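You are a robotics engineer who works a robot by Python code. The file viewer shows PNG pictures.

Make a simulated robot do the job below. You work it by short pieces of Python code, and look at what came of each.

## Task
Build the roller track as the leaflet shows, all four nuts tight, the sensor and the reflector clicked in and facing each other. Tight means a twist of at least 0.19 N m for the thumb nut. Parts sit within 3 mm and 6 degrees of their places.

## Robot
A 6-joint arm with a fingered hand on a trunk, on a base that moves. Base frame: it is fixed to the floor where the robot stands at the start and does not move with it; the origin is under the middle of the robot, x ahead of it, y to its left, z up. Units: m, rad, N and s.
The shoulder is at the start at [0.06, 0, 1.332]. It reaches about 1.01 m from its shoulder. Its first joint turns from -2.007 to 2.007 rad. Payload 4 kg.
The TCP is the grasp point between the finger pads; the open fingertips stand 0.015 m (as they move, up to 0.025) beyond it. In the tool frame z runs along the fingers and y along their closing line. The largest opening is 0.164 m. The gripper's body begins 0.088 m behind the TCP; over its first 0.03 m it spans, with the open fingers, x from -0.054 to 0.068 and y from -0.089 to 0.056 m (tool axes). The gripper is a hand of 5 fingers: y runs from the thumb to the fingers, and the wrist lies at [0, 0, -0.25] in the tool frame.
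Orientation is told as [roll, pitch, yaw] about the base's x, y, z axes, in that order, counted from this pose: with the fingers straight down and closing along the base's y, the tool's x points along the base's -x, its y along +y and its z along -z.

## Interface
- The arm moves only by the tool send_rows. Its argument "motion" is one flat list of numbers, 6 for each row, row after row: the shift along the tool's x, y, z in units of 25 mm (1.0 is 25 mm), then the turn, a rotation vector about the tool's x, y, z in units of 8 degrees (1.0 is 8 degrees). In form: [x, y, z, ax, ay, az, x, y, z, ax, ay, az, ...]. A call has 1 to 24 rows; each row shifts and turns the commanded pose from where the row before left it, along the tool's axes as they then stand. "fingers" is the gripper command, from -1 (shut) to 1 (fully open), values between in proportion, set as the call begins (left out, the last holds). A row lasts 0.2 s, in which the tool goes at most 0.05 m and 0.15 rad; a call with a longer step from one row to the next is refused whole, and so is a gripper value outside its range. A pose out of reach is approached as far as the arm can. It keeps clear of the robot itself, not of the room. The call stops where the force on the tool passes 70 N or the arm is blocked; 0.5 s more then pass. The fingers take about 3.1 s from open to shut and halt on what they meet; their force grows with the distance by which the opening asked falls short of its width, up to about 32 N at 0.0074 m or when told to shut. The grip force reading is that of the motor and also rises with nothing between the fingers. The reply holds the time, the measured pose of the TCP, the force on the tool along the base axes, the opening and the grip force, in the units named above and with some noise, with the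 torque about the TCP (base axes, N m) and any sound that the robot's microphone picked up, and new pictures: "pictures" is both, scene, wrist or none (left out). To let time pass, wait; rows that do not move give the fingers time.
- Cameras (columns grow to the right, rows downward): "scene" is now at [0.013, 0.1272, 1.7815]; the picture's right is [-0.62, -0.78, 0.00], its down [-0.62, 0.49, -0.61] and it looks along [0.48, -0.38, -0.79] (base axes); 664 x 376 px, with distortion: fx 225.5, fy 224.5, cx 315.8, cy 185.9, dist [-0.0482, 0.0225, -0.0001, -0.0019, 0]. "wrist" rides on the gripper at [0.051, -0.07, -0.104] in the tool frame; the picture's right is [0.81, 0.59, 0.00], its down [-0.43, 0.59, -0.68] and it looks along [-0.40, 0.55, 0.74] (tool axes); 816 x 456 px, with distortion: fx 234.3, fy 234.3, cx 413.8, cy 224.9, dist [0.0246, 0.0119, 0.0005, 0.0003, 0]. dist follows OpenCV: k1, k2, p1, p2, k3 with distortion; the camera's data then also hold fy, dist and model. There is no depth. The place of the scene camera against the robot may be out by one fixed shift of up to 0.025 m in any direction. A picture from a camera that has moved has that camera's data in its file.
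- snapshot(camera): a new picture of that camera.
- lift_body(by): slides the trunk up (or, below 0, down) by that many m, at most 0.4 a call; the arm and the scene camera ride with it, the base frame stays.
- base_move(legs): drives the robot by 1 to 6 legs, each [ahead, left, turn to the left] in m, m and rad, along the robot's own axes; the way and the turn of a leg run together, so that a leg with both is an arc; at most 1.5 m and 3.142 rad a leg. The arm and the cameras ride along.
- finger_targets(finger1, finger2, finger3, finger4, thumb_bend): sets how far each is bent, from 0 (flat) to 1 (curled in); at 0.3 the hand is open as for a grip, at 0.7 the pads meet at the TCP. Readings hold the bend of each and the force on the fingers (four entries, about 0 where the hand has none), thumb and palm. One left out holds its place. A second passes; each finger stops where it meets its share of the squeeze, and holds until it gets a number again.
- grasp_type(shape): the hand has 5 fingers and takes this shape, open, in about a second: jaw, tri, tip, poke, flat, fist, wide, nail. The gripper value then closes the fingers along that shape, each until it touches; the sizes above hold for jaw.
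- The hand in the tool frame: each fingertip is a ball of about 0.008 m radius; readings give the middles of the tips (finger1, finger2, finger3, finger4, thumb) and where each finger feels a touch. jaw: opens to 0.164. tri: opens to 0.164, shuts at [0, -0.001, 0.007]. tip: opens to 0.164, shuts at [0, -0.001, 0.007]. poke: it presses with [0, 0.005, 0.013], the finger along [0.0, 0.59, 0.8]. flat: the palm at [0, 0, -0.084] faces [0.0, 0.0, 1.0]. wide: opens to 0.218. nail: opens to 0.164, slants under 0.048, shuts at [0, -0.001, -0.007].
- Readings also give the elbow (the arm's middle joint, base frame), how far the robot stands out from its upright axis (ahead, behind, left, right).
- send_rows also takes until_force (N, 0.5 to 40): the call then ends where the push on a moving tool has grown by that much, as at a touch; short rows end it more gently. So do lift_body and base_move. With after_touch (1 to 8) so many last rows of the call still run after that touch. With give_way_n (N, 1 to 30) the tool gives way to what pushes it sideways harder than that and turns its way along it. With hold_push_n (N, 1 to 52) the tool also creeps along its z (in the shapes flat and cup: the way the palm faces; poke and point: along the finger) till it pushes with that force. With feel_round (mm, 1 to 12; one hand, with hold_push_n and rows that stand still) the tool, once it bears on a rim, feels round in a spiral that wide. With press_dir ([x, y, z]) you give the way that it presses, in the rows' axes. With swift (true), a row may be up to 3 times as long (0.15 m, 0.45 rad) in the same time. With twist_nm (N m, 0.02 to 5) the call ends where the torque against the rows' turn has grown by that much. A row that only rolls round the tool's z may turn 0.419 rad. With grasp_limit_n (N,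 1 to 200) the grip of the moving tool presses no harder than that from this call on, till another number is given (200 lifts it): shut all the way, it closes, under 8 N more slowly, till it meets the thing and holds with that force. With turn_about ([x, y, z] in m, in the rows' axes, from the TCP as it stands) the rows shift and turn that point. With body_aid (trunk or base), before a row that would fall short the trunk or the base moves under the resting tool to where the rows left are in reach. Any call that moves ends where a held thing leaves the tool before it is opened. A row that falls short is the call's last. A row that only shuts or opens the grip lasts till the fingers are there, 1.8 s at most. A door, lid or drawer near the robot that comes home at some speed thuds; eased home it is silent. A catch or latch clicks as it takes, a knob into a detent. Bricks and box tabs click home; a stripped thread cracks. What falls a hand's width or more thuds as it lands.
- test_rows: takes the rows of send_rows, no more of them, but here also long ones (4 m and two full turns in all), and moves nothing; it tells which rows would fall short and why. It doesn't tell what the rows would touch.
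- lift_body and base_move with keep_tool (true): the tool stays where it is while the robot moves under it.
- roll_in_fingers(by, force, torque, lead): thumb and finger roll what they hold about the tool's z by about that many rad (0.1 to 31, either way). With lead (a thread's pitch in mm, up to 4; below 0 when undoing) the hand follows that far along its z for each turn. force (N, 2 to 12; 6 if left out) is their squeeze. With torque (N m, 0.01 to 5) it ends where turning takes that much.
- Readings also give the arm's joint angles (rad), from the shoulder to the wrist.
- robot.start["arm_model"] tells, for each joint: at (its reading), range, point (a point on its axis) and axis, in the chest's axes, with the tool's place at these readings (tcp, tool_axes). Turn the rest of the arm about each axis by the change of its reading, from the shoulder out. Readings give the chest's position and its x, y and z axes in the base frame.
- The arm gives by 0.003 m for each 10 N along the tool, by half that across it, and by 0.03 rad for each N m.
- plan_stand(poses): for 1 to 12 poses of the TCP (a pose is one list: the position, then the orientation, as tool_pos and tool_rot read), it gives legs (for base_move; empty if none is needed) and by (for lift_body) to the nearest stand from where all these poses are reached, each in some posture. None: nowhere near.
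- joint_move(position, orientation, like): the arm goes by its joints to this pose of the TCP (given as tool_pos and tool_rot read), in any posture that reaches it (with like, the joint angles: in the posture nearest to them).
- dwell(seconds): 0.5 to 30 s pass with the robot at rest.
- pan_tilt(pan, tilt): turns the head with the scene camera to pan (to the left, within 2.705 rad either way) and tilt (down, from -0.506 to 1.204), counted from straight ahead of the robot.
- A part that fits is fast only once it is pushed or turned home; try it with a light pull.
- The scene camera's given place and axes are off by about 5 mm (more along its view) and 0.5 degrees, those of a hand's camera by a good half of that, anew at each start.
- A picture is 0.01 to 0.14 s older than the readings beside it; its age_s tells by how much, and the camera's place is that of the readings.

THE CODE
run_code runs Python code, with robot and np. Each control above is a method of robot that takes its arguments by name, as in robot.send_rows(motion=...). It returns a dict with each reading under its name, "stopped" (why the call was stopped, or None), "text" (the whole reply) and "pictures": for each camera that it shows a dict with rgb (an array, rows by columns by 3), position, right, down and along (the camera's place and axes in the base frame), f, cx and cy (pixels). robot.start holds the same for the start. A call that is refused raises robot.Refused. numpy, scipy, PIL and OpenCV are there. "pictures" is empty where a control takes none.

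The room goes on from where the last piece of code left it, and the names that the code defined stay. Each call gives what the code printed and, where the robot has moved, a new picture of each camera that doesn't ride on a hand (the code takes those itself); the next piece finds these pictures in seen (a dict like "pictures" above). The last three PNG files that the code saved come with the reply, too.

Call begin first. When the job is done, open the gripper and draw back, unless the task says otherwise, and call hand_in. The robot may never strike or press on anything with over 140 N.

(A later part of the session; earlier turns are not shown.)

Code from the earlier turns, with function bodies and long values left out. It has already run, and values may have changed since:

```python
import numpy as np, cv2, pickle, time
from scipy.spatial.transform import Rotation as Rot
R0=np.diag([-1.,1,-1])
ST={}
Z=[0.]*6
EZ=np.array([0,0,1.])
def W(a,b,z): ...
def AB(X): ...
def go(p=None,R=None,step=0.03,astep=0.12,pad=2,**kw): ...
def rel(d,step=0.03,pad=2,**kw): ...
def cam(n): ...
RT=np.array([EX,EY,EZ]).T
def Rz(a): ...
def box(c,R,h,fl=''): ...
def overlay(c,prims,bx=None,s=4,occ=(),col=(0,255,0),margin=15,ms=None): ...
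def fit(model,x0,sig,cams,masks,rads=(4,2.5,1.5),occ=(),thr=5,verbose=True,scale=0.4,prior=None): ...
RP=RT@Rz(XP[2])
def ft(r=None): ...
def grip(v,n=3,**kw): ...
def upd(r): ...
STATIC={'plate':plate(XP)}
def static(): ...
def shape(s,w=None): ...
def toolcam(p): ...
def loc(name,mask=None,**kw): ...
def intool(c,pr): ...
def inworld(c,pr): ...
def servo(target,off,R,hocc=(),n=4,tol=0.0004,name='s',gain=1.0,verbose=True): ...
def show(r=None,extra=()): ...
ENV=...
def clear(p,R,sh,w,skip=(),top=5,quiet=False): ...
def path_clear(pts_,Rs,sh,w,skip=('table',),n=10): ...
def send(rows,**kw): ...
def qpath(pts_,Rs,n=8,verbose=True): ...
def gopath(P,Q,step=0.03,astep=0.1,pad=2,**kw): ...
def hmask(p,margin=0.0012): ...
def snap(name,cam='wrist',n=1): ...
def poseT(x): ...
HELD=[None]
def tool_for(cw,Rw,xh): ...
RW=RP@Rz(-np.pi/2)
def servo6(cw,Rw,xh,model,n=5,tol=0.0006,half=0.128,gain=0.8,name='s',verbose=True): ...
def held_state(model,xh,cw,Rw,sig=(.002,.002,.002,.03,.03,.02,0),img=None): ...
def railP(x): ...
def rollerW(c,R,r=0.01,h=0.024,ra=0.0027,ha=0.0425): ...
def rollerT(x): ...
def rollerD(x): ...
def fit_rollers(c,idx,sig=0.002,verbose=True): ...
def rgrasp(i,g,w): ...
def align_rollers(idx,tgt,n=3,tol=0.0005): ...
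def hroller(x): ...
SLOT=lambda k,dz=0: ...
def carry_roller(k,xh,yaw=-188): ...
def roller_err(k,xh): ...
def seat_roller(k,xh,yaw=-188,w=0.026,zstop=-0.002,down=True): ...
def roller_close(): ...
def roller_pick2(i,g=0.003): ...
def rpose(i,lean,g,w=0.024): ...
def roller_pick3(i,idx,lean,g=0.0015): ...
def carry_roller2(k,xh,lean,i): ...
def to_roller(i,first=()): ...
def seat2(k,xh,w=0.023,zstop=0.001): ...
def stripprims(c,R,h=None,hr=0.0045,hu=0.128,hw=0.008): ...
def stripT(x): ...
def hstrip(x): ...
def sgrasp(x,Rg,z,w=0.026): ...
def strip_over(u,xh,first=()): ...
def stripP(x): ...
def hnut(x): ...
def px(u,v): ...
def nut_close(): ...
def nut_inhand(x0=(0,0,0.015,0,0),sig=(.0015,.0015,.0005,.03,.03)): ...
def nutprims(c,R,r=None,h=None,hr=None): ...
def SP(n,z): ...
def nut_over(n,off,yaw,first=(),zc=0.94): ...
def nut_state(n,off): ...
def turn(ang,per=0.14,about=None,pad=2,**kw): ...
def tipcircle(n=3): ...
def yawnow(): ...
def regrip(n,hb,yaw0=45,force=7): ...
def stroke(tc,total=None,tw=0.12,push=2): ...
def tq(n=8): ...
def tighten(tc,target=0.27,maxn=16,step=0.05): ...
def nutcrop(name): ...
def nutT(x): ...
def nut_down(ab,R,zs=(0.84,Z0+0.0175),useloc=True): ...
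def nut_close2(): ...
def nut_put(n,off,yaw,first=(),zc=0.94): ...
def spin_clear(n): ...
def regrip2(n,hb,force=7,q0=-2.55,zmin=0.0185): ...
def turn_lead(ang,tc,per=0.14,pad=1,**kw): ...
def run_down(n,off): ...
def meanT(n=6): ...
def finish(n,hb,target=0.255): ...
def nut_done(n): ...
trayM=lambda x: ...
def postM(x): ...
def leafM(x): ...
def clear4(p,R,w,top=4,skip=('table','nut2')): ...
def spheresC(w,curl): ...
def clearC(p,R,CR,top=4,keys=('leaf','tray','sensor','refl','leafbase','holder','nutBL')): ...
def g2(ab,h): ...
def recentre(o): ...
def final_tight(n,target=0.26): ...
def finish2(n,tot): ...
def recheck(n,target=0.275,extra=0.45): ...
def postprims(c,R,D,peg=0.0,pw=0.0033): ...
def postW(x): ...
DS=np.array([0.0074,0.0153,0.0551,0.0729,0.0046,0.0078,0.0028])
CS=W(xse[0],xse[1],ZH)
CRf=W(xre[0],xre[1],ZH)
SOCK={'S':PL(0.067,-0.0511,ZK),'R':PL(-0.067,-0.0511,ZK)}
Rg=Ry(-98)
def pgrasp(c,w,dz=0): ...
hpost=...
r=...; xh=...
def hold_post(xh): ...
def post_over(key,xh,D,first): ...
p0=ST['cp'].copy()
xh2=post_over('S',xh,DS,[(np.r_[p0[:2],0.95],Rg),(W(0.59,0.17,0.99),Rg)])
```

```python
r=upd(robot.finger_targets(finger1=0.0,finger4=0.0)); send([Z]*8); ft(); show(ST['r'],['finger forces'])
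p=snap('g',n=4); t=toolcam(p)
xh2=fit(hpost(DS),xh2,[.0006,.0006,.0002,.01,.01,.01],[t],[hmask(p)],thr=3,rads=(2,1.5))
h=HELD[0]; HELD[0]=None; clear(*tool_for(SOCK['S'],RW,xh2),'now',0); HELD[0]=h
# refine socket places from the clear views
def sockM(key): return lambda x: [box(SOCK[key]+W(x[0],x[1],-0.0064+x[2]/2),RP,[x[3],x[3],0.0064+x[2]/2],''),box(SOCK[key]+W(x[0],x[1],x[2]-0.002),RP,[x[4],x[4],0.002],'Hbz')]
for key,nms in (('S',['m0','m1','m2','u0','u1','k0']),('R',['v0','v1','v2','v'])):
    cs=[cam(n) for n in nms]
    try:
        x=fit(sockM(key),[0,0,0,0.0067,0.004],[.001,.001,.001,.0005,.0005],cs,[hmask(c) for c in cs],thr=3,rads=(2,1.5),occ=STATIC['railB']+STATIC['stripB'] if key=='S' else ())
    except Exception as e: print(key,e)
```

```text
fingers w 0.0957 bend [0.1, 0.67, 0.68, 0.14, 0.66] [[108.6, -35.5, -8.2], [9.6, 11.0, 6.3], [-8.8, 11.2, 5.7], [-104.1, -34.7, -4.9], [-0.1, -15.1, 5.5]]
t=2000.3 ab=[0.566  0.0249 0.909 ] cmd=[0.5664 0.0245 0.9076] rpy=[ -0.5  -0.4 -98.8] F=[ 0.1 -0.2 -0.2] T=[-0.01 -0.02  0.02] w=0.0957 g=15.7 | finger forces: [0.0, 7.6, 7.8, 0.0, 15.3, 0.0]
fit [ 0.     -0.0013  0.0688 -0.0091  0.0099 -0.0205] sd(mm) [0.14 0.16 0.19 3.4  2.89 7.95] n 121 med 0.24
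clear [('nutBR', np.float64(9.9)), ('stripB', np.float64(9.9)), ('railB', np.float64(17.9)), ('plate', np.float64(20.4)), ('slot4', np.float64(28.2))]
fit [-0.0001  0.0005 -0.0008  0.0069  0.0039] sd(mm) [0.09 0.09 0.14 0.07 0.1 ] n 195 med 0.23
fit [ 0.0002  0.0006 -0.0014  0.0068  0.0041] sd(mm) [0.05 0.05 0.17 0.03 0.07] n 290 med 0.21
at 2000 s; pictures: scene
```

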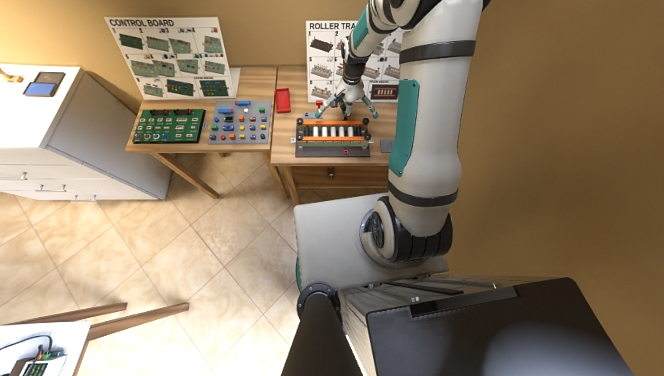

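```python
SOCK['S']=SOCK['S']+W(-0.0001,0.0004,-0.001); SOCK['R']=SOCK['R']+W(0.0002,0.0005,-0.001)
def post_state(key,xh,D,img=None):
    p=snap('s',n=3); t=toolcam(p)
    x=fit(hpost(D),xh,[.0006,.0006,.0004,.01,.01,.01],[t],[hmask(p)],thr=3,rads=(2,1.5),verbose=False)
    c=loc('s',occ=inworld(cam('s'),hpost(D)(x)),update=False,verbose=False); ch,Rh=poseT(x)
    e=AB(c['TP']+c['TR']@ch-SOCK[key]); er=AB(Rot.from_matrix(c['TR']@Rh@RW.T).as_rotvec())
    print(' collar rel. socket top mm',np.round(e*1000,2),'rot mrad',np.round(er*1000,1),'in hand d',np.round((x-xh)*1000,1))
    if img:
        q=dict(c); q['rgb']=np.clip((c['rgb']/200.)**0.7*255,0,255).astype(np.uint8)
        overlay(q,static()+inworld(c,hpost(D)(x)),bx=(330,200,490,380),s=7).save(img)
    return e,x
c=servo6(SOCK['S']+EZ*0.0145,RW,xh2,hpost(DS),n=1,tol=0.0004,half=0.03)
c=servo(SOCK['S']+EZ*0.0145,xh2[:3],ST['cR'],hpost(DS)(xh2),n=6,tol=0.0004,gain=0.7)
r=rel(EZ*-0.010,step=0.0007,until_force=2.0,pad=3); show(r,['finger forces'])
e,x=post_state('S',xh2,DS,'w1.png'); print(meanT(3))
```

```text
ends err mm [-0.1  0.1 -3.3] [-0.4  0.1 -3.2] rot mrad [-2.   1.6 -5.5]
 ends err mm [-0.1  0.3 -1.4] [ 0.1  0.3 -1.3] rot mrad [-1.7  0.7  3.1]
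 servo err mm [-0.01  0.3  -1.32] rot mrad [-0.1 -0.1  0.1] reading-vision [ 0.1 -1.6  1.3]
t=2003.6 ab=[0.5665 0.0236 0.9006] cmd=[0.5665 0.0236 0.9006] rpy=[ -0.6  -0.3 -99.3] F=[-0.8 -0.1 -0.4] T=[ 0.01 -0.01  0.  ] w=0.0957 g=15.5 STOP: stopped in row 10: the force on the tool changed by as much as was asked | finger forces: [0.0, 7.6, 7.8, 0.0, 15.4, 0.1]
 collar rel. socket top mm [ 0.15 -0.13 10.21] rot mrad [ 0.1 -2.7 -2.8] in hand d [ 0.1 -0.1 -0.4 -2.1 -1.6 -0.8]
(np.float64(-0.0033333333333333335), array([-0.3533,  0.1187,  0.0333]), [])
at 2005 s; pictures: scene, w1.png
```

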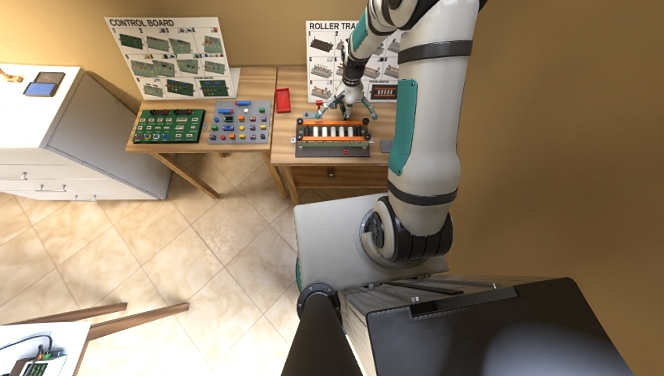

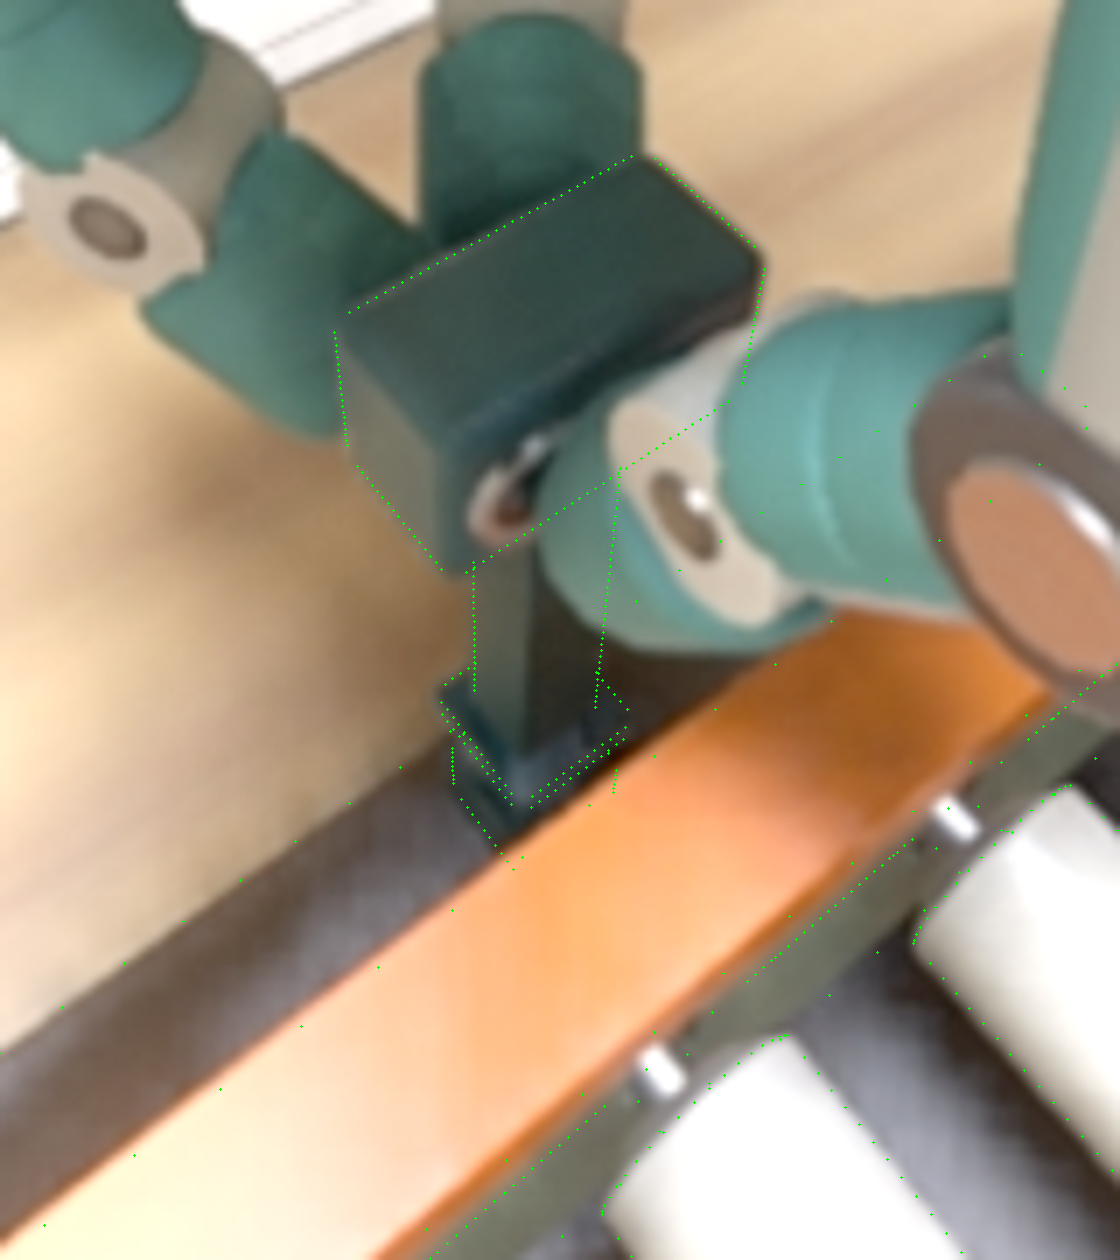

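```python
r=rel(EZ*-0.008,step=0.0006,until_force=3.0,pad=3); show(r,['finger forces'])
e,x=post_state('S',xh2,DS,'w1.png'); print(meanT(3))
```

```text
t=2008.1 ab=[0.5657 0.0232 0.8897] cmd=[0.5661 0.0234 0.8911] rpy=[ -0.6  -0.3 -99.3] F=[-0.2  0.2 -0.3] T=[ 0.05 -0.03  0.02] w=0.0957 g=15.2 | finger forces: [0.1, 7.6, 7.6, 0.0, 15.4, 0.0]
 collar rel. socket top mm [ 0.8  -0.41  0.91] rot mrad [  2.6 -12.6   1.6] in hand d [  0.3   0.6  -0.3 -11.9   0.7  -4.6]
(np.float64(0.0), array([-0.2259,  0.1702, -0.3667]), [])
at 2009 s; pictures: scene, w1.png
```

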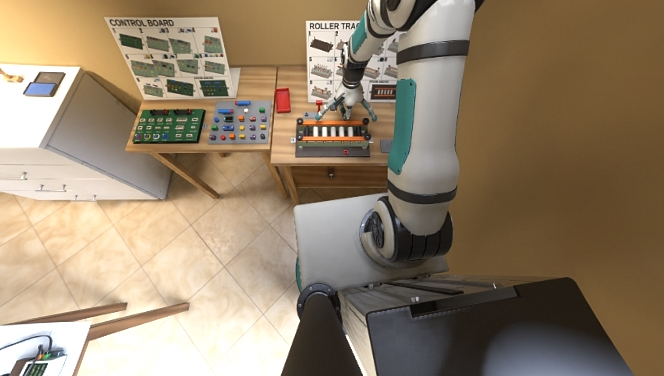

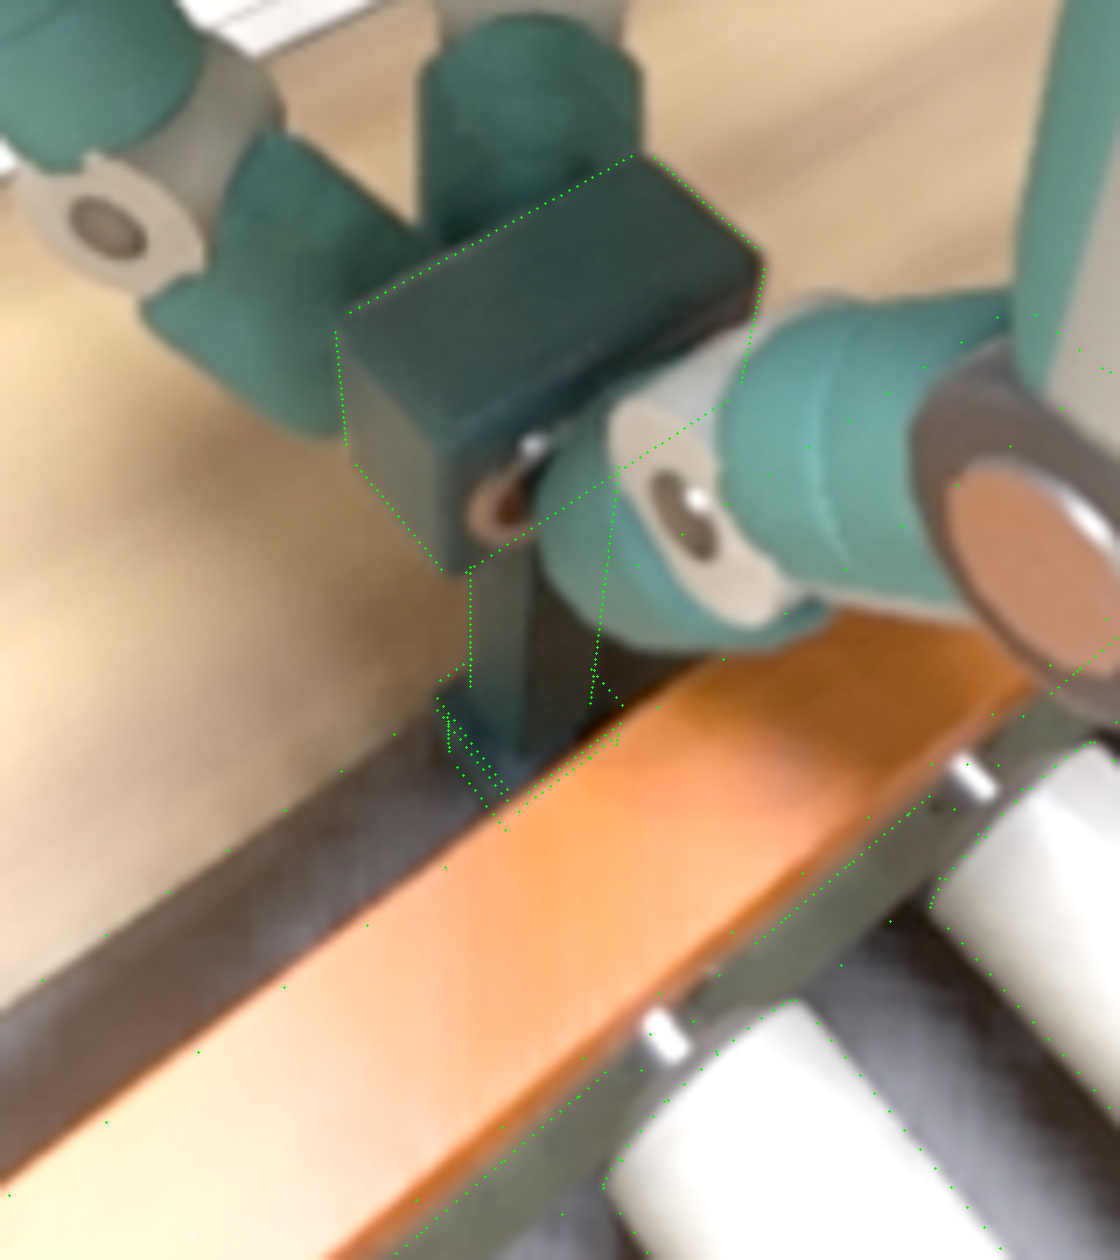

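```python
import inspect
e,x=post_state('S',xh2,DS,'w1.png')
print(meanT(4)); show(extra=['finger forces','touch']); ft()
print(ST['r']['text'])
```

```text
collar rel. socket top mm [ 0.77 -0.42  0.98] rot mrad [  1.7 -11.5   0.5] in hand d [  0.2   0.5  -0.4 -11.   -0.3  -3.4]
(np.float64(-0.009999999999999998), array([ 0.3006,  0.017 , -0.075 ]), [])
t=2010.2 ab=[0.5657 0.0232 0.8897] cmd=[0.5661 0.0234 0.8911] rpy=[ -0.6  -0.3 -99.3] F=[0.2 0.3 0.3] T=[ 0.03 -0.02  0.  ] w=0.0957 g=15.4 | finger forces: [0.1, 7.7, 7.7, 0.0, 15.4, 0.0] | touch: [None, [0.0088, 0.0058, 0.0062], [-0.0085, 0.0062, 0.006], None, [0.0006, -0.0087, 0.0065]]
fingers w 0.0957 bend [0.1, 0.67, 0.68, 0.14, 0.66] [[108.6, -35.5, -8.2], [9.6, 11.0, 6.3], [-8.1, 10.9, 5.2], [-104.1, -34.7, -4.9], [-0.1, -15.1, 5.5]]
time_s: 2010.2
tool_pos: [0.5632, -0.0557, 0.8895]
tool_rot: [-0.01, -0.006, -1.733]
ft_force: [0.0, -0.5, 0.2]
mean force: [0.26, 0.3, 0.26]
wrist_torque: [0.03, -0.02, 0.0]
width: 0.0957
grip_force: 15.4
shape: fingers
bend: [0.1, 0.67, 0.68, 0.14, 0.66]
finger forces: [0.1, 7.7, 7.7, 0.0, 15.4, 0.0]
fingertips: [[0.1086, -0.0355, -0.0082], [0.0096, 0.011, 0.0063], [-0.0081, 0.0109, 0.0052], [-0.1041, -0.0347, -0.0049], [-0.0001, -0.0151, 0.0055]]
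touch: [-, [0.0088, 0.0058, 0.0062], [-0.0085, 0.0062, 0.006], -, [0.0006, -0.0087, 0.0065]]
joint angles: [0.033, 0.653, 0.0, 1.88, -0.009, 0.618, 0.141]
elbow: [0.3007, -0.0491, 1.4497]
joints allow a turn about the tool's z of: [2.793, -3.142]
trunk travel left (down, up): [-0.723, 0.267]
robot x, y, heading: [0.0007, -0.0444, 0.004]
stands out: [0.626, 0.333, 0.311, 0.311]
chest position: [-0.0031, -0.0399, 1.1941]
chest axes: [[1.0, 0.0062, -0.0017], [-0.0062, 1.0, -0.0008], [0.0017, 0.0008, 1.0]]
head pan, tilt: [-0.15, 1.199]
at 2010 s; pictures: scene, w1.png
```

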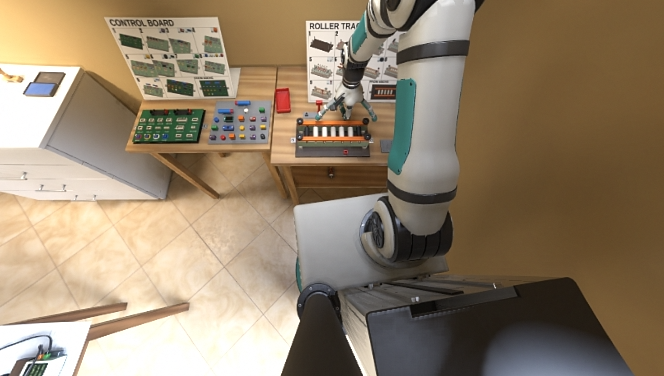

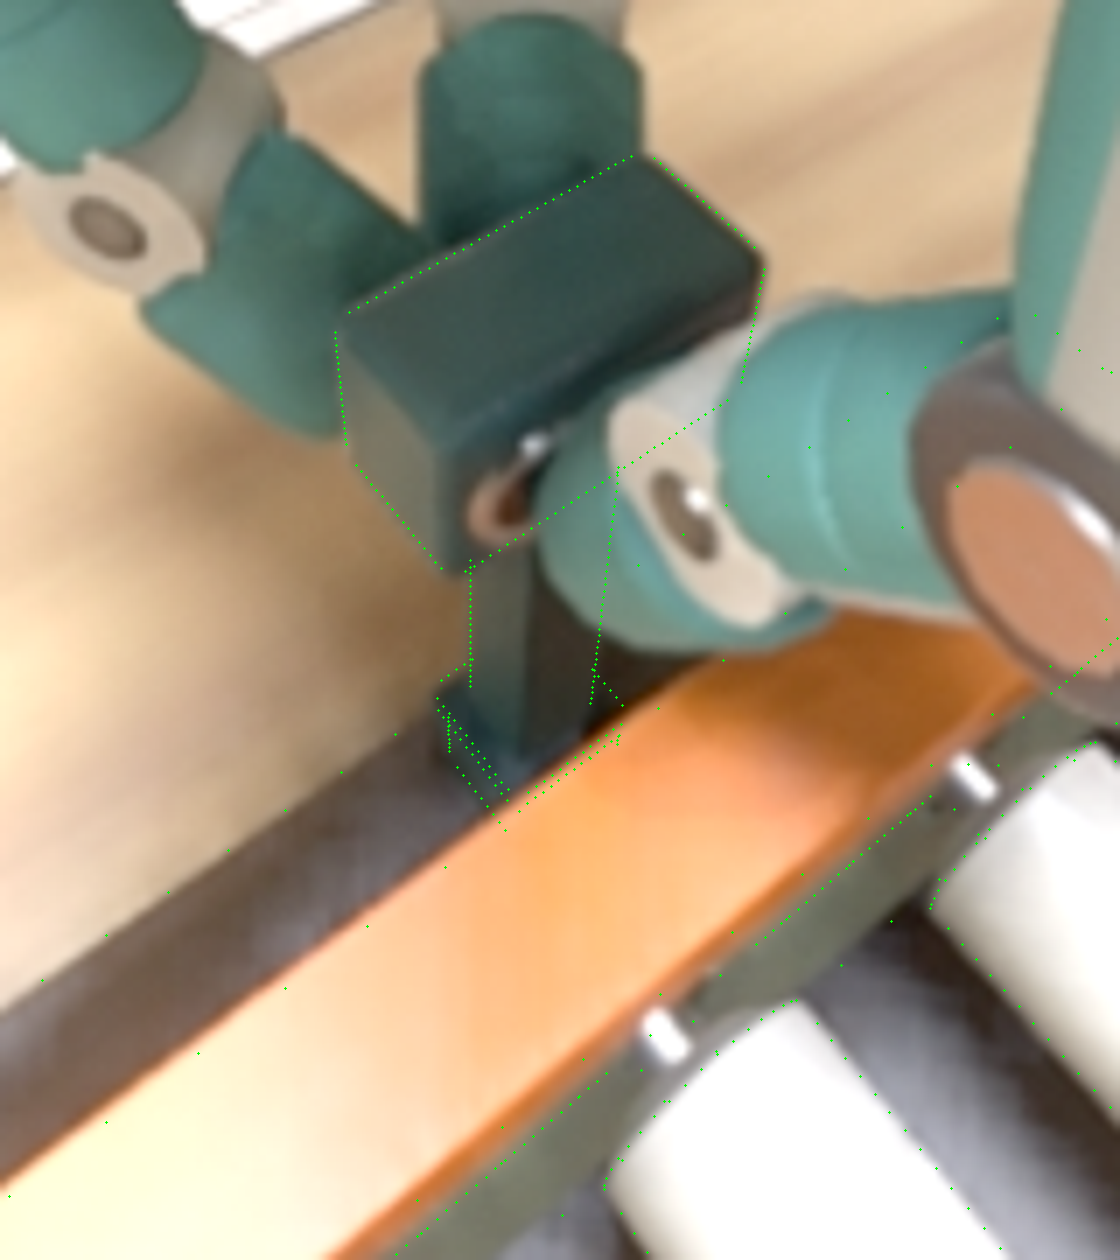

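```python
for i in range(9):
    r=rel(-EZ*0.0005,pad=2)
    show(r,['finger forces'])
    F=r.get('mean force',r['ft_force'])
    if F[2]>8 or r['stopped'] or any('sound' in k or 'heard' in k for k in r): break
print(r['text'][-400:])
```

```text
t=2010.9 ab=[0.5657 0.0232 0.8897] cmd=[0.5659 0.0233 0.8903] rpy=[ -0.6  -0.3 -99.3] F=[ 0.1  0.3 -0.2] T=[ 0.02 -0.01 -0.01] w=0.0957 g=15.4 | finger forces: [0.0, 7.6, 7.6, 0.0, 15.4, 0.0]
t=2011.6 ab=[0.5657 0.0232 0.8897] cmd=[0.5659 0.0233 0.8898] rpy=[ -0.6  -0.3 -99.3] F=[ 0.1 -0.2 -0. ] T=[0.05 0.01 0.02] w=0.0957 g=15.3 | finger forces: [0.0, 7.6, 7.7, 0.1, 15.5, 0.1]
t=2012.3 ab=[0.5656 0.0232 0.8894] cmd=[0.5658 0.0233 0.8893] rpy=[ -0.6  -0.3 -99.3] F=[-0.1  0.2  1.8] T=[ 0.03  0.   -0.02] w=0.0957 g=15.6 | finger forces: [0.0, 7.7, 8.0, 0.0, 15.6, 0.1]
t=2013.0 ab=[0.5655 0.0232 0.8894] cmd=[0.5657 0.0232 0.8889] rpy=[ -0.6  -0.3 -99.3] F=[0.5 0.4 1.9] T=[0.02 0.04 0.01] w=0.0957 g=15.5 | finger forces: [0.0, 7.8, 8.0, 0.1, 15.6, 0.1]
t=2013.7 ab=[0.566  0.0237 0.8892] cmd=[0.5657 0.0232 0.8884] rpy=[ -0.6  -0.3 -99.3] F=[-0.6  1.8  3.8] T=[-0.01  0.05  0.  ] w=0.0957 g=16.3 | finger forces: [0.0, 8.0, 8.1, 0.0, 16.1, 0.0] | heard: snap
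 0.141]
elbow: [0.3011, -0.049, 1.4498]
joints allow a turn about the tool's z of: [2.793, -3.142]
trunk travel left (down, up): [-0.723, 0.267]
robot x, y, heading: [0.0007, -0.0444, 0.004]
stands out: [0.626, 0.333, 0.311, 0.311]
chest position: [-0.0033, -0.0396, 1.1941]
chest axes: [[1.0, 0.0063, -0.0016], [-0.0063, 1.0, -0.001], [0.0016, 0.001, 1.0]]
head pan, tilt: [-0.15, 1.199]
heard: snap
at 2014 s; pictures: scene
```

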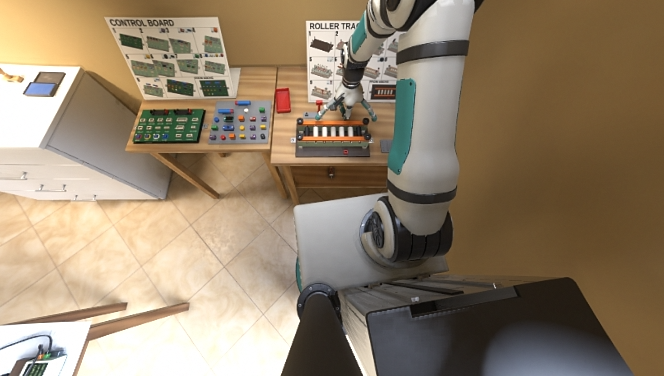

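```python
e,x=post_state('S',xh2,DS,'w1.png'); print(meanT(3))
for i in range(2):
    r=rel(-EZ*0.0005,pad=2); show(r,['finger forces'])
for i in range(9):
    r=rel(EZ*0.0005,pad=2); show(r,['finger forces'])
    F=r.get('mean force',r['ft_force'])
    if F[2]<-2.0 or r['stopped'] or 'heard' in r: break
print(meanT(3))
e,x=post_state('S',xh2,DS)
```

```text
collar rel. socket top mm [0.81 0.26 0.53] rot mrad [ 4.8 -5.9  2.4] in hand d [ 0.3  0.2 -0.3 -5.5  2.6 -5.5]
(np.float64(-0.013333333333333334), array([0.3952, 1.7386, 3.1333]), [])
t=2015.3 ab=[0.5674 0.0239 0.89  ] cmd=[0.5657 0.0232 0.8879] rpy=[ -0.6  -0.3 -99.3] F=[0.6 1.  5.1] T=[-0.01  0.01 -0.02] w=0.0957 g=15.9 | finger forces: [0.1, 8.0, 8.4, 0.1, 16.0, 0.0]
t=2016.0 ab=[0.5675 0.024  0.8898] cmd=[0.5657 0.0232 0.8874] rpy=[ -0.6  -0.3 -99.3] F=[-0.   0.9  6.4] T=[-0.01  0.01 -0.02] w=0.0957 g=16.2 | finger forces: [0.0, 8.2, 8.6, 0.1, 16.9, 0.0]
t=2016.7 ab=[0.5675 0.0241 0.8899] cmd=[0.5657 0.0232 0.8879] rpy=[ -0.6  -0.3 -99.3] F=[0.1 0.8 5.9] T=[0.02 0.   0.02] w=0.0957 g=17.0 | finger forces: [0.0, 8.1, 8.6, 0.1, 16.6, 0.0]
t=2017.4 ab=[0.5675 0.0239 0.89  ] cmd=[0.5657 0.0232 0.8884] rpy=[ -0.6  -0.3 -99.3] F=[0.  1.2 5.9] T=[ 0.    0.04 -0.05] w=0.0957 g=16.1 | finger forces: [0.0, 8.1, 8.4, 0.0, 16.6, 0.0]
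t=2018.1 ab=[0.5675 0.024  0.8901] cmd=[0.5657 0.0232 0.8889] rpy=[ -0.6  -0.3 -99.3] F=[0.6 1.  3.2] T=[0.05 0.03 0.04] w=0.0957 g=16.5 | finger forces: [0.0, 8.1, 8.3, 0.0, 16.1, 0.0]
t=2018.8 ab=[0.5674 0.024  0.8901] cmd=[0.5657 0.0232 0.8894] rpy=[ -0.6  -0.3 -99.3] F=[0.6 1.4 3. ] T=[-0.02  0.02 -0.01] w=0.0957 g=16.0 | finger forces: [0.0, 8.1, 8.4, 0.0, 16.1, 0.0]
t=2019.5 ab=[0.5674 0.024  0.8901] cmd=[0.5657 0.0232 0.8899] rpy=[ -0.6  -0.3 -99.3] F=[0.5 1.  3.2] T=[ 0.02 -0.03  0.01] w=0.0957 g=16.7 | finger forces: [0.1, 8.1, 8.4, 0.1, 16.2, 0.0]
t=2020.2 ab=[0.5674 0.0238 0.8905] cmd=[0.5657 0.0232 0.8904] rpy=[ -0.6  -0.3 -99.3] F=[ 1.3  3.  -1.4] T=[-0.01 -0.   -0.03] w=0.0957 g=14.7 | finger forces: [0.0, 7.8, 8.2, 0.0, 14.9, 0.0]
t=2020.9 ab=[0.5662 0.024  0.89  ] cmd=[0.5657 0.0232 0.8909] rpy=[ -0.6  -0.3 -99.3] F=[ 1.5  1.4 -3.2] T=[-0.01 -0.    0.05] w=0.0957 g=14.9 | finger forces: [0.0, 7.7, 7.9, 0.0, 14.3, 0.0]
(np.float64(-0.013333333333333334), array([ 0.6459,  2.1104, -3.1667]), [])
 collar rel. socket top mm [0.68 0.08 0.96] rot mrad [-5.9 -4.7  0.8] in hand d [-0.1  0.1 -0.3 -4.3 -8.1 -3.6]
at 2022 s; pictures: scene, w1.png
```

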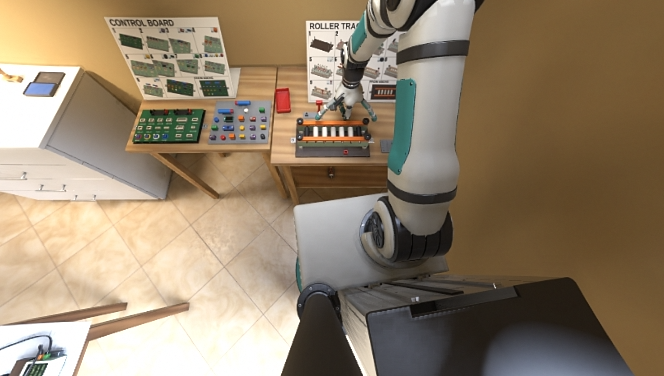

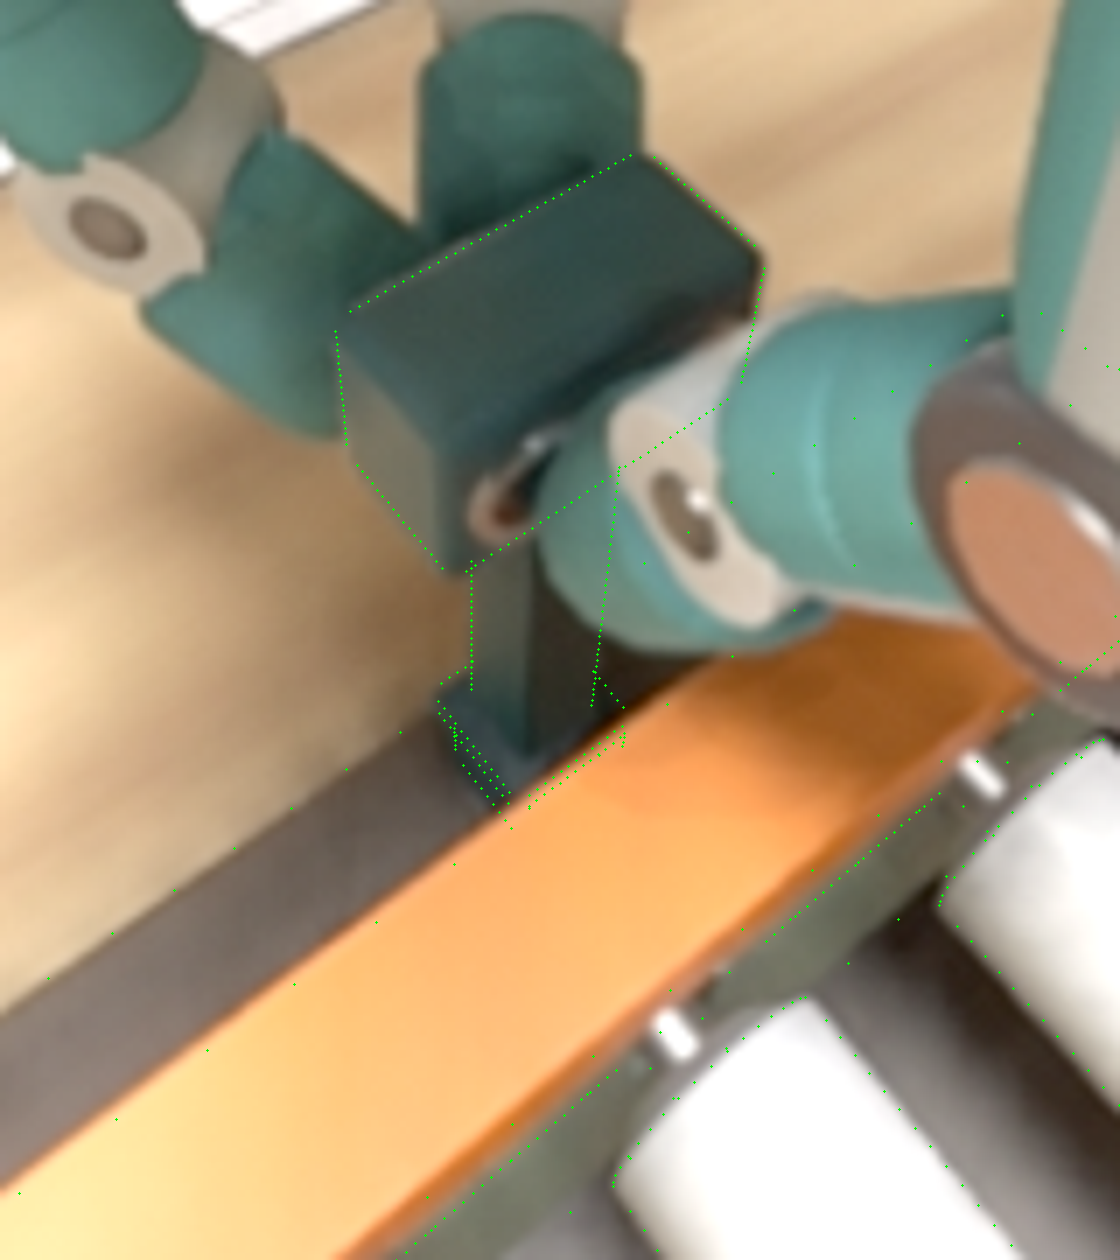

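```python
for i in range(3):
    r=rel(-EZ*0.0004,pad=2); show(r)
    F=r.get('mean force',r['ft_force'])
    if F[2]>0: break
r=robot.finger_targets(finger2=0.61,finger3=0.61,thumb_bend=0.60); upd(r); show(r,['finger forces']); ft(r)
print(meanT(2)); ft()
```

```text
t=2022.5 ab=[0.5663 0.024  0.89  ] cmd=[0.5657 0.0232 0.8905] rpy=[ -0.6  -0.3 -99.3] F=[ 0.8  1.7 -3.4] T=[ 0.02 -0.01 -0.02] w=0.0957 g=14.6
t=2023.2 ab=[0.5663 0.024  0.8898] cmd=[0.5658 0.0234 0.89  ] rpy=[ -0.6  -0.3 -99.3] F=[ 0.8  1.1 -1.5] T=[-0.02 -0.   -0.02] w=0.0957 g=15.0
t=2023.9 ab=[0.5663 0.0241 0.8896] cmd=[0.5659 0.0235 0.8896] rpy=[ -0.6  -0.3 -99.3] F=[1.1 0.8 1.2] T=[0.01 0.   0.02] w=0.0957 g=15.7
t=2025.2 ab=[0.5658 0.0233 0.891 ] cmd=[0.5659 0.0235 0.8896] rpy=[ -0.6  -0.3 -99.3] F=[0.3 0.1 0.6] T=[-0.01 -0.01 -0.03] w=0.0969 g=0.0 | finger forces: [0.1, 0.1, 0.1, 0.0, 0.1, 0.0]
fingers w 0.0969 bend [0.08, 0.61, 0.62, 0.09, 0.6] [[110.5, -35.7, -9.8], [16.1, 21.2, 7.8], [-14.7, 21.5, 6.1], [-109.0, -36.1, -8.8], [-0.3, -28.0, 5.8]]
(np.float64(-0.015), array([-0.2692, -0.2398, -0.1   ]), [])
fingers w 0.0969 bend [0.08, 0.61, 0.62, 0.09, 0.6] [[110.5, -35.7, -9.8], [15.1, 22.0, 7.3], [-14.7, 21.5, 6.1], [-109.0, -36.1, -8.8], [-0.3, -28.0, 5.8]]
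at 2026 s; pictures: scene
```

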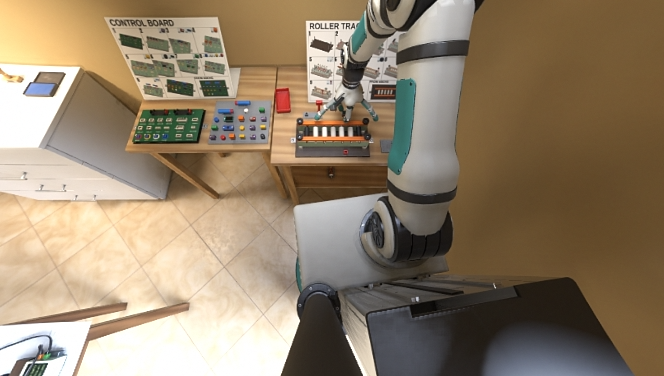

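```python
HELD[0]=None
r=rel(EZ*0.025,step=0.008,until_force=3); show(r)
r=rel(EZ*0.04,step=0.015); show(r)
p=snap('s',n=3); c=loc('s',update=False,verbose=True)
q=dict(c); q['rgb']=np.clip((c['rgb']/200.)**0.8*255,0,255).astype(np.uint8)
overlay(q,static()+postprims(SOCK['S'],RW,DS),bx=(300,200,560,400),s=4).save('w1.png')
print(list(ENV.keys())); print(type(STATIC), len(STATIC)); print(ENV['refl'])
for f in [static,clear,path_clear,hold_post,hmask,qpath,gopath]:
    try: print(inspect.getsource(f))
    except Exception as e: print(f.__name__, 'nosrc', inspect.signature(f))
```

```text
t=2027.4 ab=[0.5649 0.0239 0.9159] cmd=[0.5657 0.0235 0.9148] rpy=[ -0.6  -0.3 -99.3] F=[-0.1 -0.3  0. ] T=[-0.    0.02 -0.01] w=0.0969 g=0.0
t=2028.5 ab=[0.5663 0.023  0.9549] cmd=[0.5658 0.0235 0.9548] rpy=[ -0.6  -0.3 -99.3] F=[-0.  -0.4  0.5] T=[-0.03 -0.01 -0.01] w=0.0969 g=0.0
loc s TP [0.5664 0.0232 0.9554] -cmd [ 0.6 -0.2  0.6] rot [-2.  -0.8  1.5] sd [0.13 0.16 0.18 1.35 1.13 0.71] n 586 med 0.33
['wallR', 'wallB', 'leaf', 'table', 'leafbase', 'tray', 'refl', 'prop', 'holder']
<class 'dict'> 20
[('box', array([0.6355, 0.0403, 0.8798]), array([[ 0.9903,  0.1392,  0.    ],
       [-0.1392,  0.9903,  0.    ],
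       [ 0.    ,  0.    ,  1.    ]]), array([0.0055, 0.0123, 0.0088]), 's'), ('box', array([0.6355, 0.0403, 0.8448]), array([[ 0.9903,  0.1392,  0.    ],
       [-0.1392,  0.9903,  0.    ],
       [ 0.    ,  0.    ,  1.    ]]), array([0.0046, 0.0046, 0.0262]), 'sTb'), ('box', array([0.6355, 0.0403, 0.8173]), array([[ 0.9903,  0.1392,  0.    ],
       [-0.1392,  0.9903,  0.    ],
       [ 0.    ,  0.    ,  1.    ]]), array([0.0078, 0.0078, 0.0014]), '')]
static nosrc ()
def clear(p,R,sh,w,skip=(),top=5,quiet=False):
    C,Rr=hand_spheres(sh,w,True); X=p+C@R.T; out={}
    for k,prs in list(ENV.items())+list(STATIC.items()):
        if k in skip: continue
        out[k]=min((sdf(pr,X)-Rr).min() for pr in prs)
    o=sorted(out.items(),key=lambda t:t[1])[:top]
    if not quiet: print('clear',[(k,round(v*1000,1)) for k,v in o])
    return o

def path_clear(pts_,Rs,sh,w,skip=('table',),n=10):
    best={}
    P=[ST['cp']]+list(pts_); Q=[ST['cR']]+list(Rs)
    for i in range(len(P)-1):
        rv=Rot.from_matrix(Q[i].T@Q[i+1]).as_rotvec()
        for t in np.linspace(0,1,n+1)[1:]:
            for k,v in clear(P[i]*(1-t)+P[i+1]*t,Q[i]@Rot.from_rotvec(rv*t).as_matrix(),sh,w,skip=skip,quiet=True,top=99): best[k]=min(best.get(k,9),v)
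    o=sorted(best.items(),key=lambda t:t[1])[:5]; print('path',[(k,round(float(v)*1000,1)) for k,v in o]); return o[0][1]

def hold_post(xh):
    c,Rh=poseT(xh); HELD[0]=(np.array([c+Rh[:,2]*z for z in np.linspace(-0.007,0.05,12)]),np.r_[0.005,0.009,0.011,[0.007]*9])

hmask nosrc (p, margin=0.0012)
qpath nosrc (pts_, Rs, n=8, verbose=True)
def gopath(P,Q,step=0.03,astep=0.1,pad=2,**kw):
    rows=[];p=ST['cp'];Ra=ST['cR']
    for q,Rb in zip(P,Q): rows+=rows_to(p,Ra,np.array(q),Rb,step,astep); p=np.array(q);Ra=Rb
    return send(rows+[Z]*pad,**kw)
at 2029 s; pictures: scene, w1.png
```

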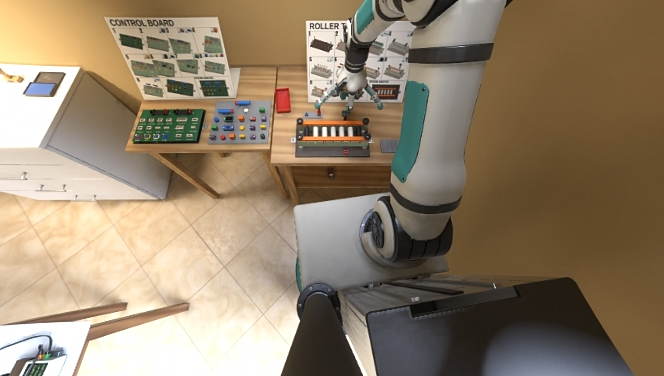

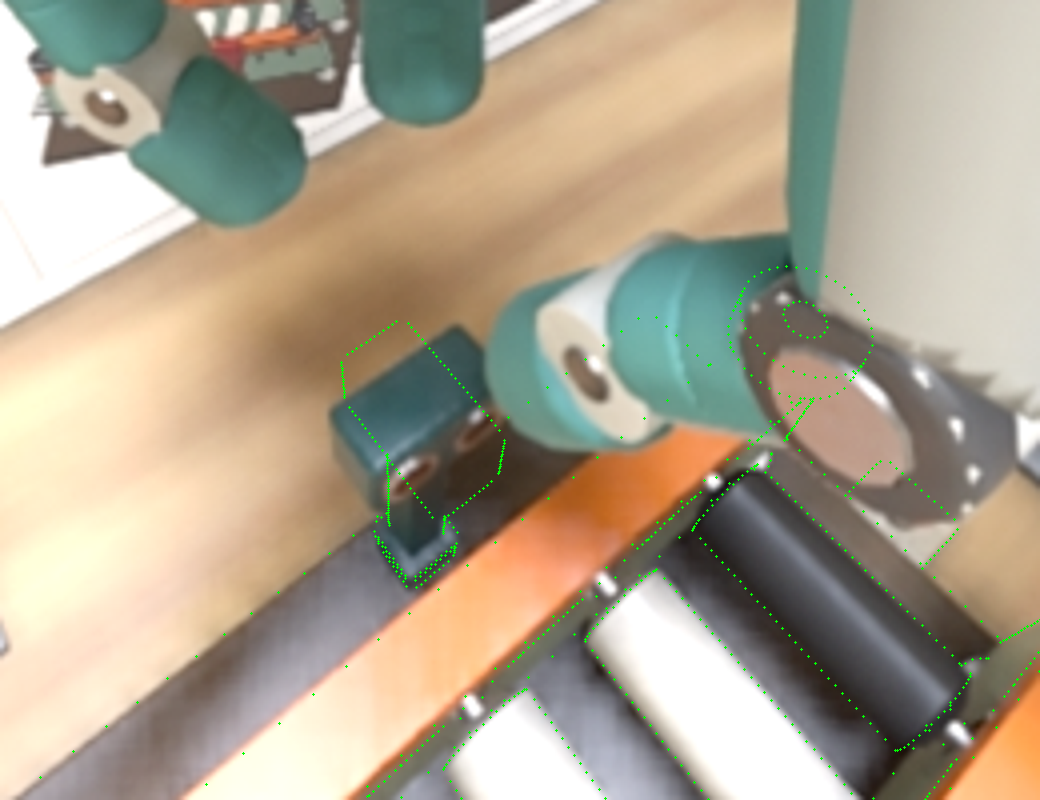

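```python
ENV['sensor']=postprims(SOCK['S'],RP,DS)
overlay(q,static()+ENV['sensor'],bx=(340,250,470,370),s=8).save('w1.png')
w=0.028
print(AB(pgrasp(CRf,w)),AB(CRf))
for dz in(0.05,0.028,0): clear(pgrasp(CRf,w,dz),Rg,'tip',w)
clear(pgrasp(CRf,0.014),Rg,'tip',0.012)
clear(ST['cp'],ST['cR'],'tip',w)
way=[pgrasp(CRf,w,0.07),pgrasp(CRf,w,0.05)]; Rs=[Rg,Rg]
print(qpath(way,Rs),path_clear(way,Rs,'tip',w))
```

```text
[0.6259 0.1283 0.8874] [0.6237 0.1283 0.8159]
clear [('refl', np.float64(36.2)), ('sensor', np.float64(49.2)), ('nutBL', np.float64(76.3)), ('stripB', np.float64(78.8)), ('railB', np.float64(85.2))]
clear [('refl', np.float64(16.5)), ('sensor', np.float64(28.9)), ('nutBL', np.float64(61.2)), ('stripB', np.float64(63.7)), ('railB', np.float64(69.8))]
clear [('refl', np.float64(6.4)), ('sensor', np.float64(10.2)), ('stripB', np.float64(45.8)), ('nutBL', np.float64(48.7)), ('railB', np.float64(50.8))]
clear [('refl', np.float64(-0.9)), ('sensor', np.float64(9.5)), ('stripB', np.float64(46.9)), ('nutBL', np.float64(48.2)), ('railB', np.float64(52.0))]
clear [('sensor', np.float64(46.9)), ('stripB', np.float64(69.6)), ('nutBR', np.float64(76.8)), ('railB', np.float64(78.6)), ('slot4', np.float64(82.0))]
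q end [-0.13  0.72  1.59  0.    0.82  0.28] min|q6| 0.75 max|q5| 0.00 margin 0.55 err 0.0000
path [('refl', 36.2), ('sensor', 46.8), ('stripB', 70.2), ('nutBR', 74.2), ('nutBL', 76.3)]
True 0.03620695130858955
at 2029 s; pictures: w1.png
```

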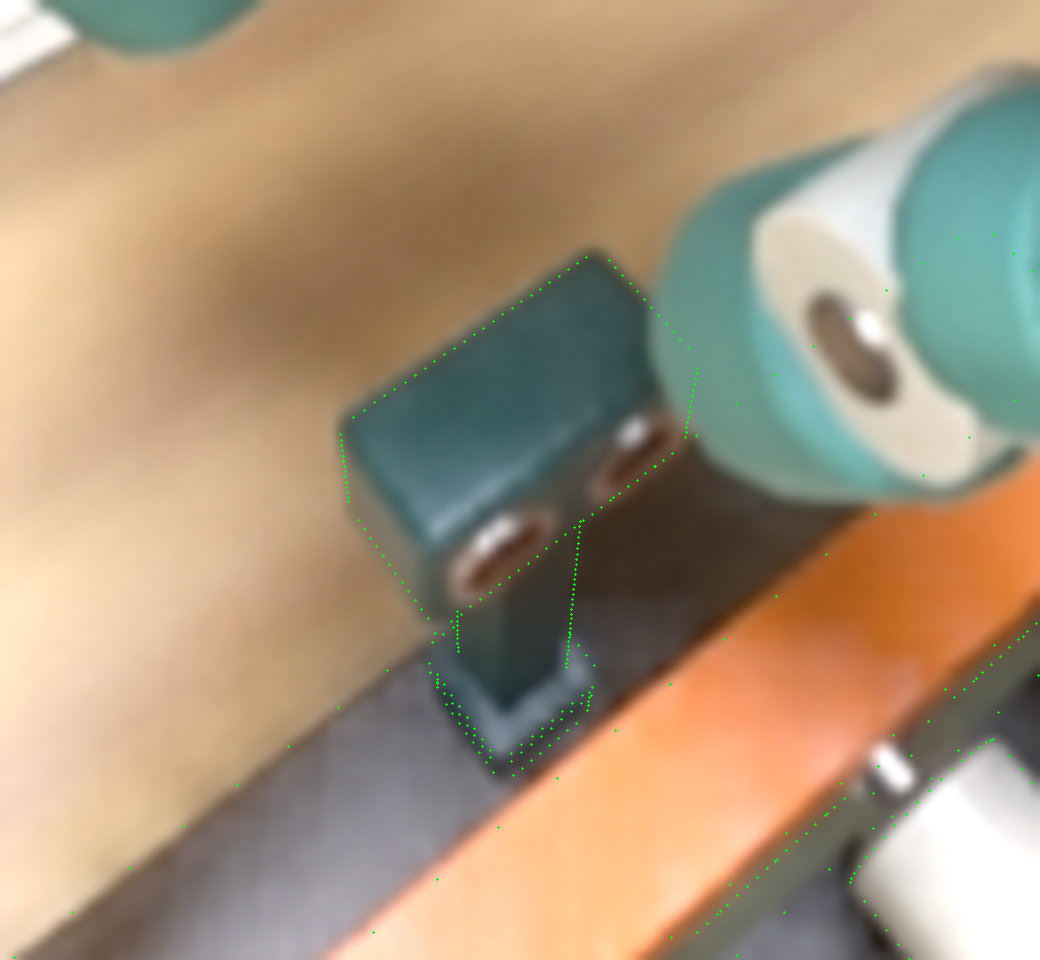

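```python
r=shape('tip',w); ft()
r=gopath(way,Rs,step=0.02); show(r)
c=servo(pgrasp(CRf,w,0.05),np.zeros(3),Rg,n=2)
r=go(pgrasp(CRf,w,0.028),Rg,step=0.01); show(r)
c=servo(pgrasp(CRf,w,0.028),np.zeros(3),Rg,n=3); ft()
q=dict(c); q['rgb']=np.clip((c['rgb']/200.)**0.8*255,0,255).astype(np.uint8)
overlay(q,static()+ENV['refl']+ENV['sensor'],bx=(300,190,520,400),s=5).save('w1.png')
```

```text
tip w 0.027 bend [0.0, 0.63, 0.63, 0.0, 0.64] [[111.0, -35.3, -9.3], [12.6, 17.5, 7.1], [-13.1, 18.1, 7.0], [-112.9, -37.4, -10.3], [-0.6, -21.9, 7.7]]
t=2036.0 ab=[0.624  0.1295 0.9372] cmd=[0.6254 0.1286 0.9373] rpy=[  0.2  -0.3 -97.7] F=[ 0.1 -0.1 -0.4] T=[-0.01 -0.    0.  ] w=0.0270 g=0.0
 servo err mm [ 0.63 -1.26 -0.38] rot mrad [ 5.7  4.8 -3.1] reading-vision [-1.2 -0.1 -0.6]
 servo err mm [-0.18 -0.15 -0.32] rot mrad [ 5.7  4.2 -4. ] reading-vision [-0.3 -1.   0. ]
t=2038.2 ab=[0.6272 0.1264 0.9151] cmd=[0.6259 0.1282 0.9154] rpy=[  0.2  -0.3 -97.7] F=[ 0.2 -0.2 -0.3] T=[0.03 0.01 0.03] w=0.0270 g=0.3
 servo err mm [-1.18  0.13 -0.71] rot mrad [ 4.1  3.9 -3.8] reading-vision [ 0.2 -1.8 -1. ]
 servo err mm [-0.78  0.77  1.44] rot mrad [ 6.8  3.8 -1.4] reading-vision [-0.3  0.1 -0.8]
 servo err mm [ 2.21 -0.73 -0.07] rot mrad [ 5.8  3.5 -5.2] reading-vision [ 0.1 -0.5  0.7]
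 servo err mm [-0.02  0.22  0.01] rot mrad [ 5.8  3.3 -5.2] reading-vision [ 0.5 -0.2 -0.3]
tip w 0.027 bend [0.0, 0.63, 0.63, 0.0, 0.64] [[111.0, -35.3, -9.3], [12.6, 17.5, 7.1], [-13.1, 18.1, 7.0], [-112.9, -37.4, -10.3], [-0.6, -21.9, 7.7]]
at 2041 s; pictures: scene, w1.png
```

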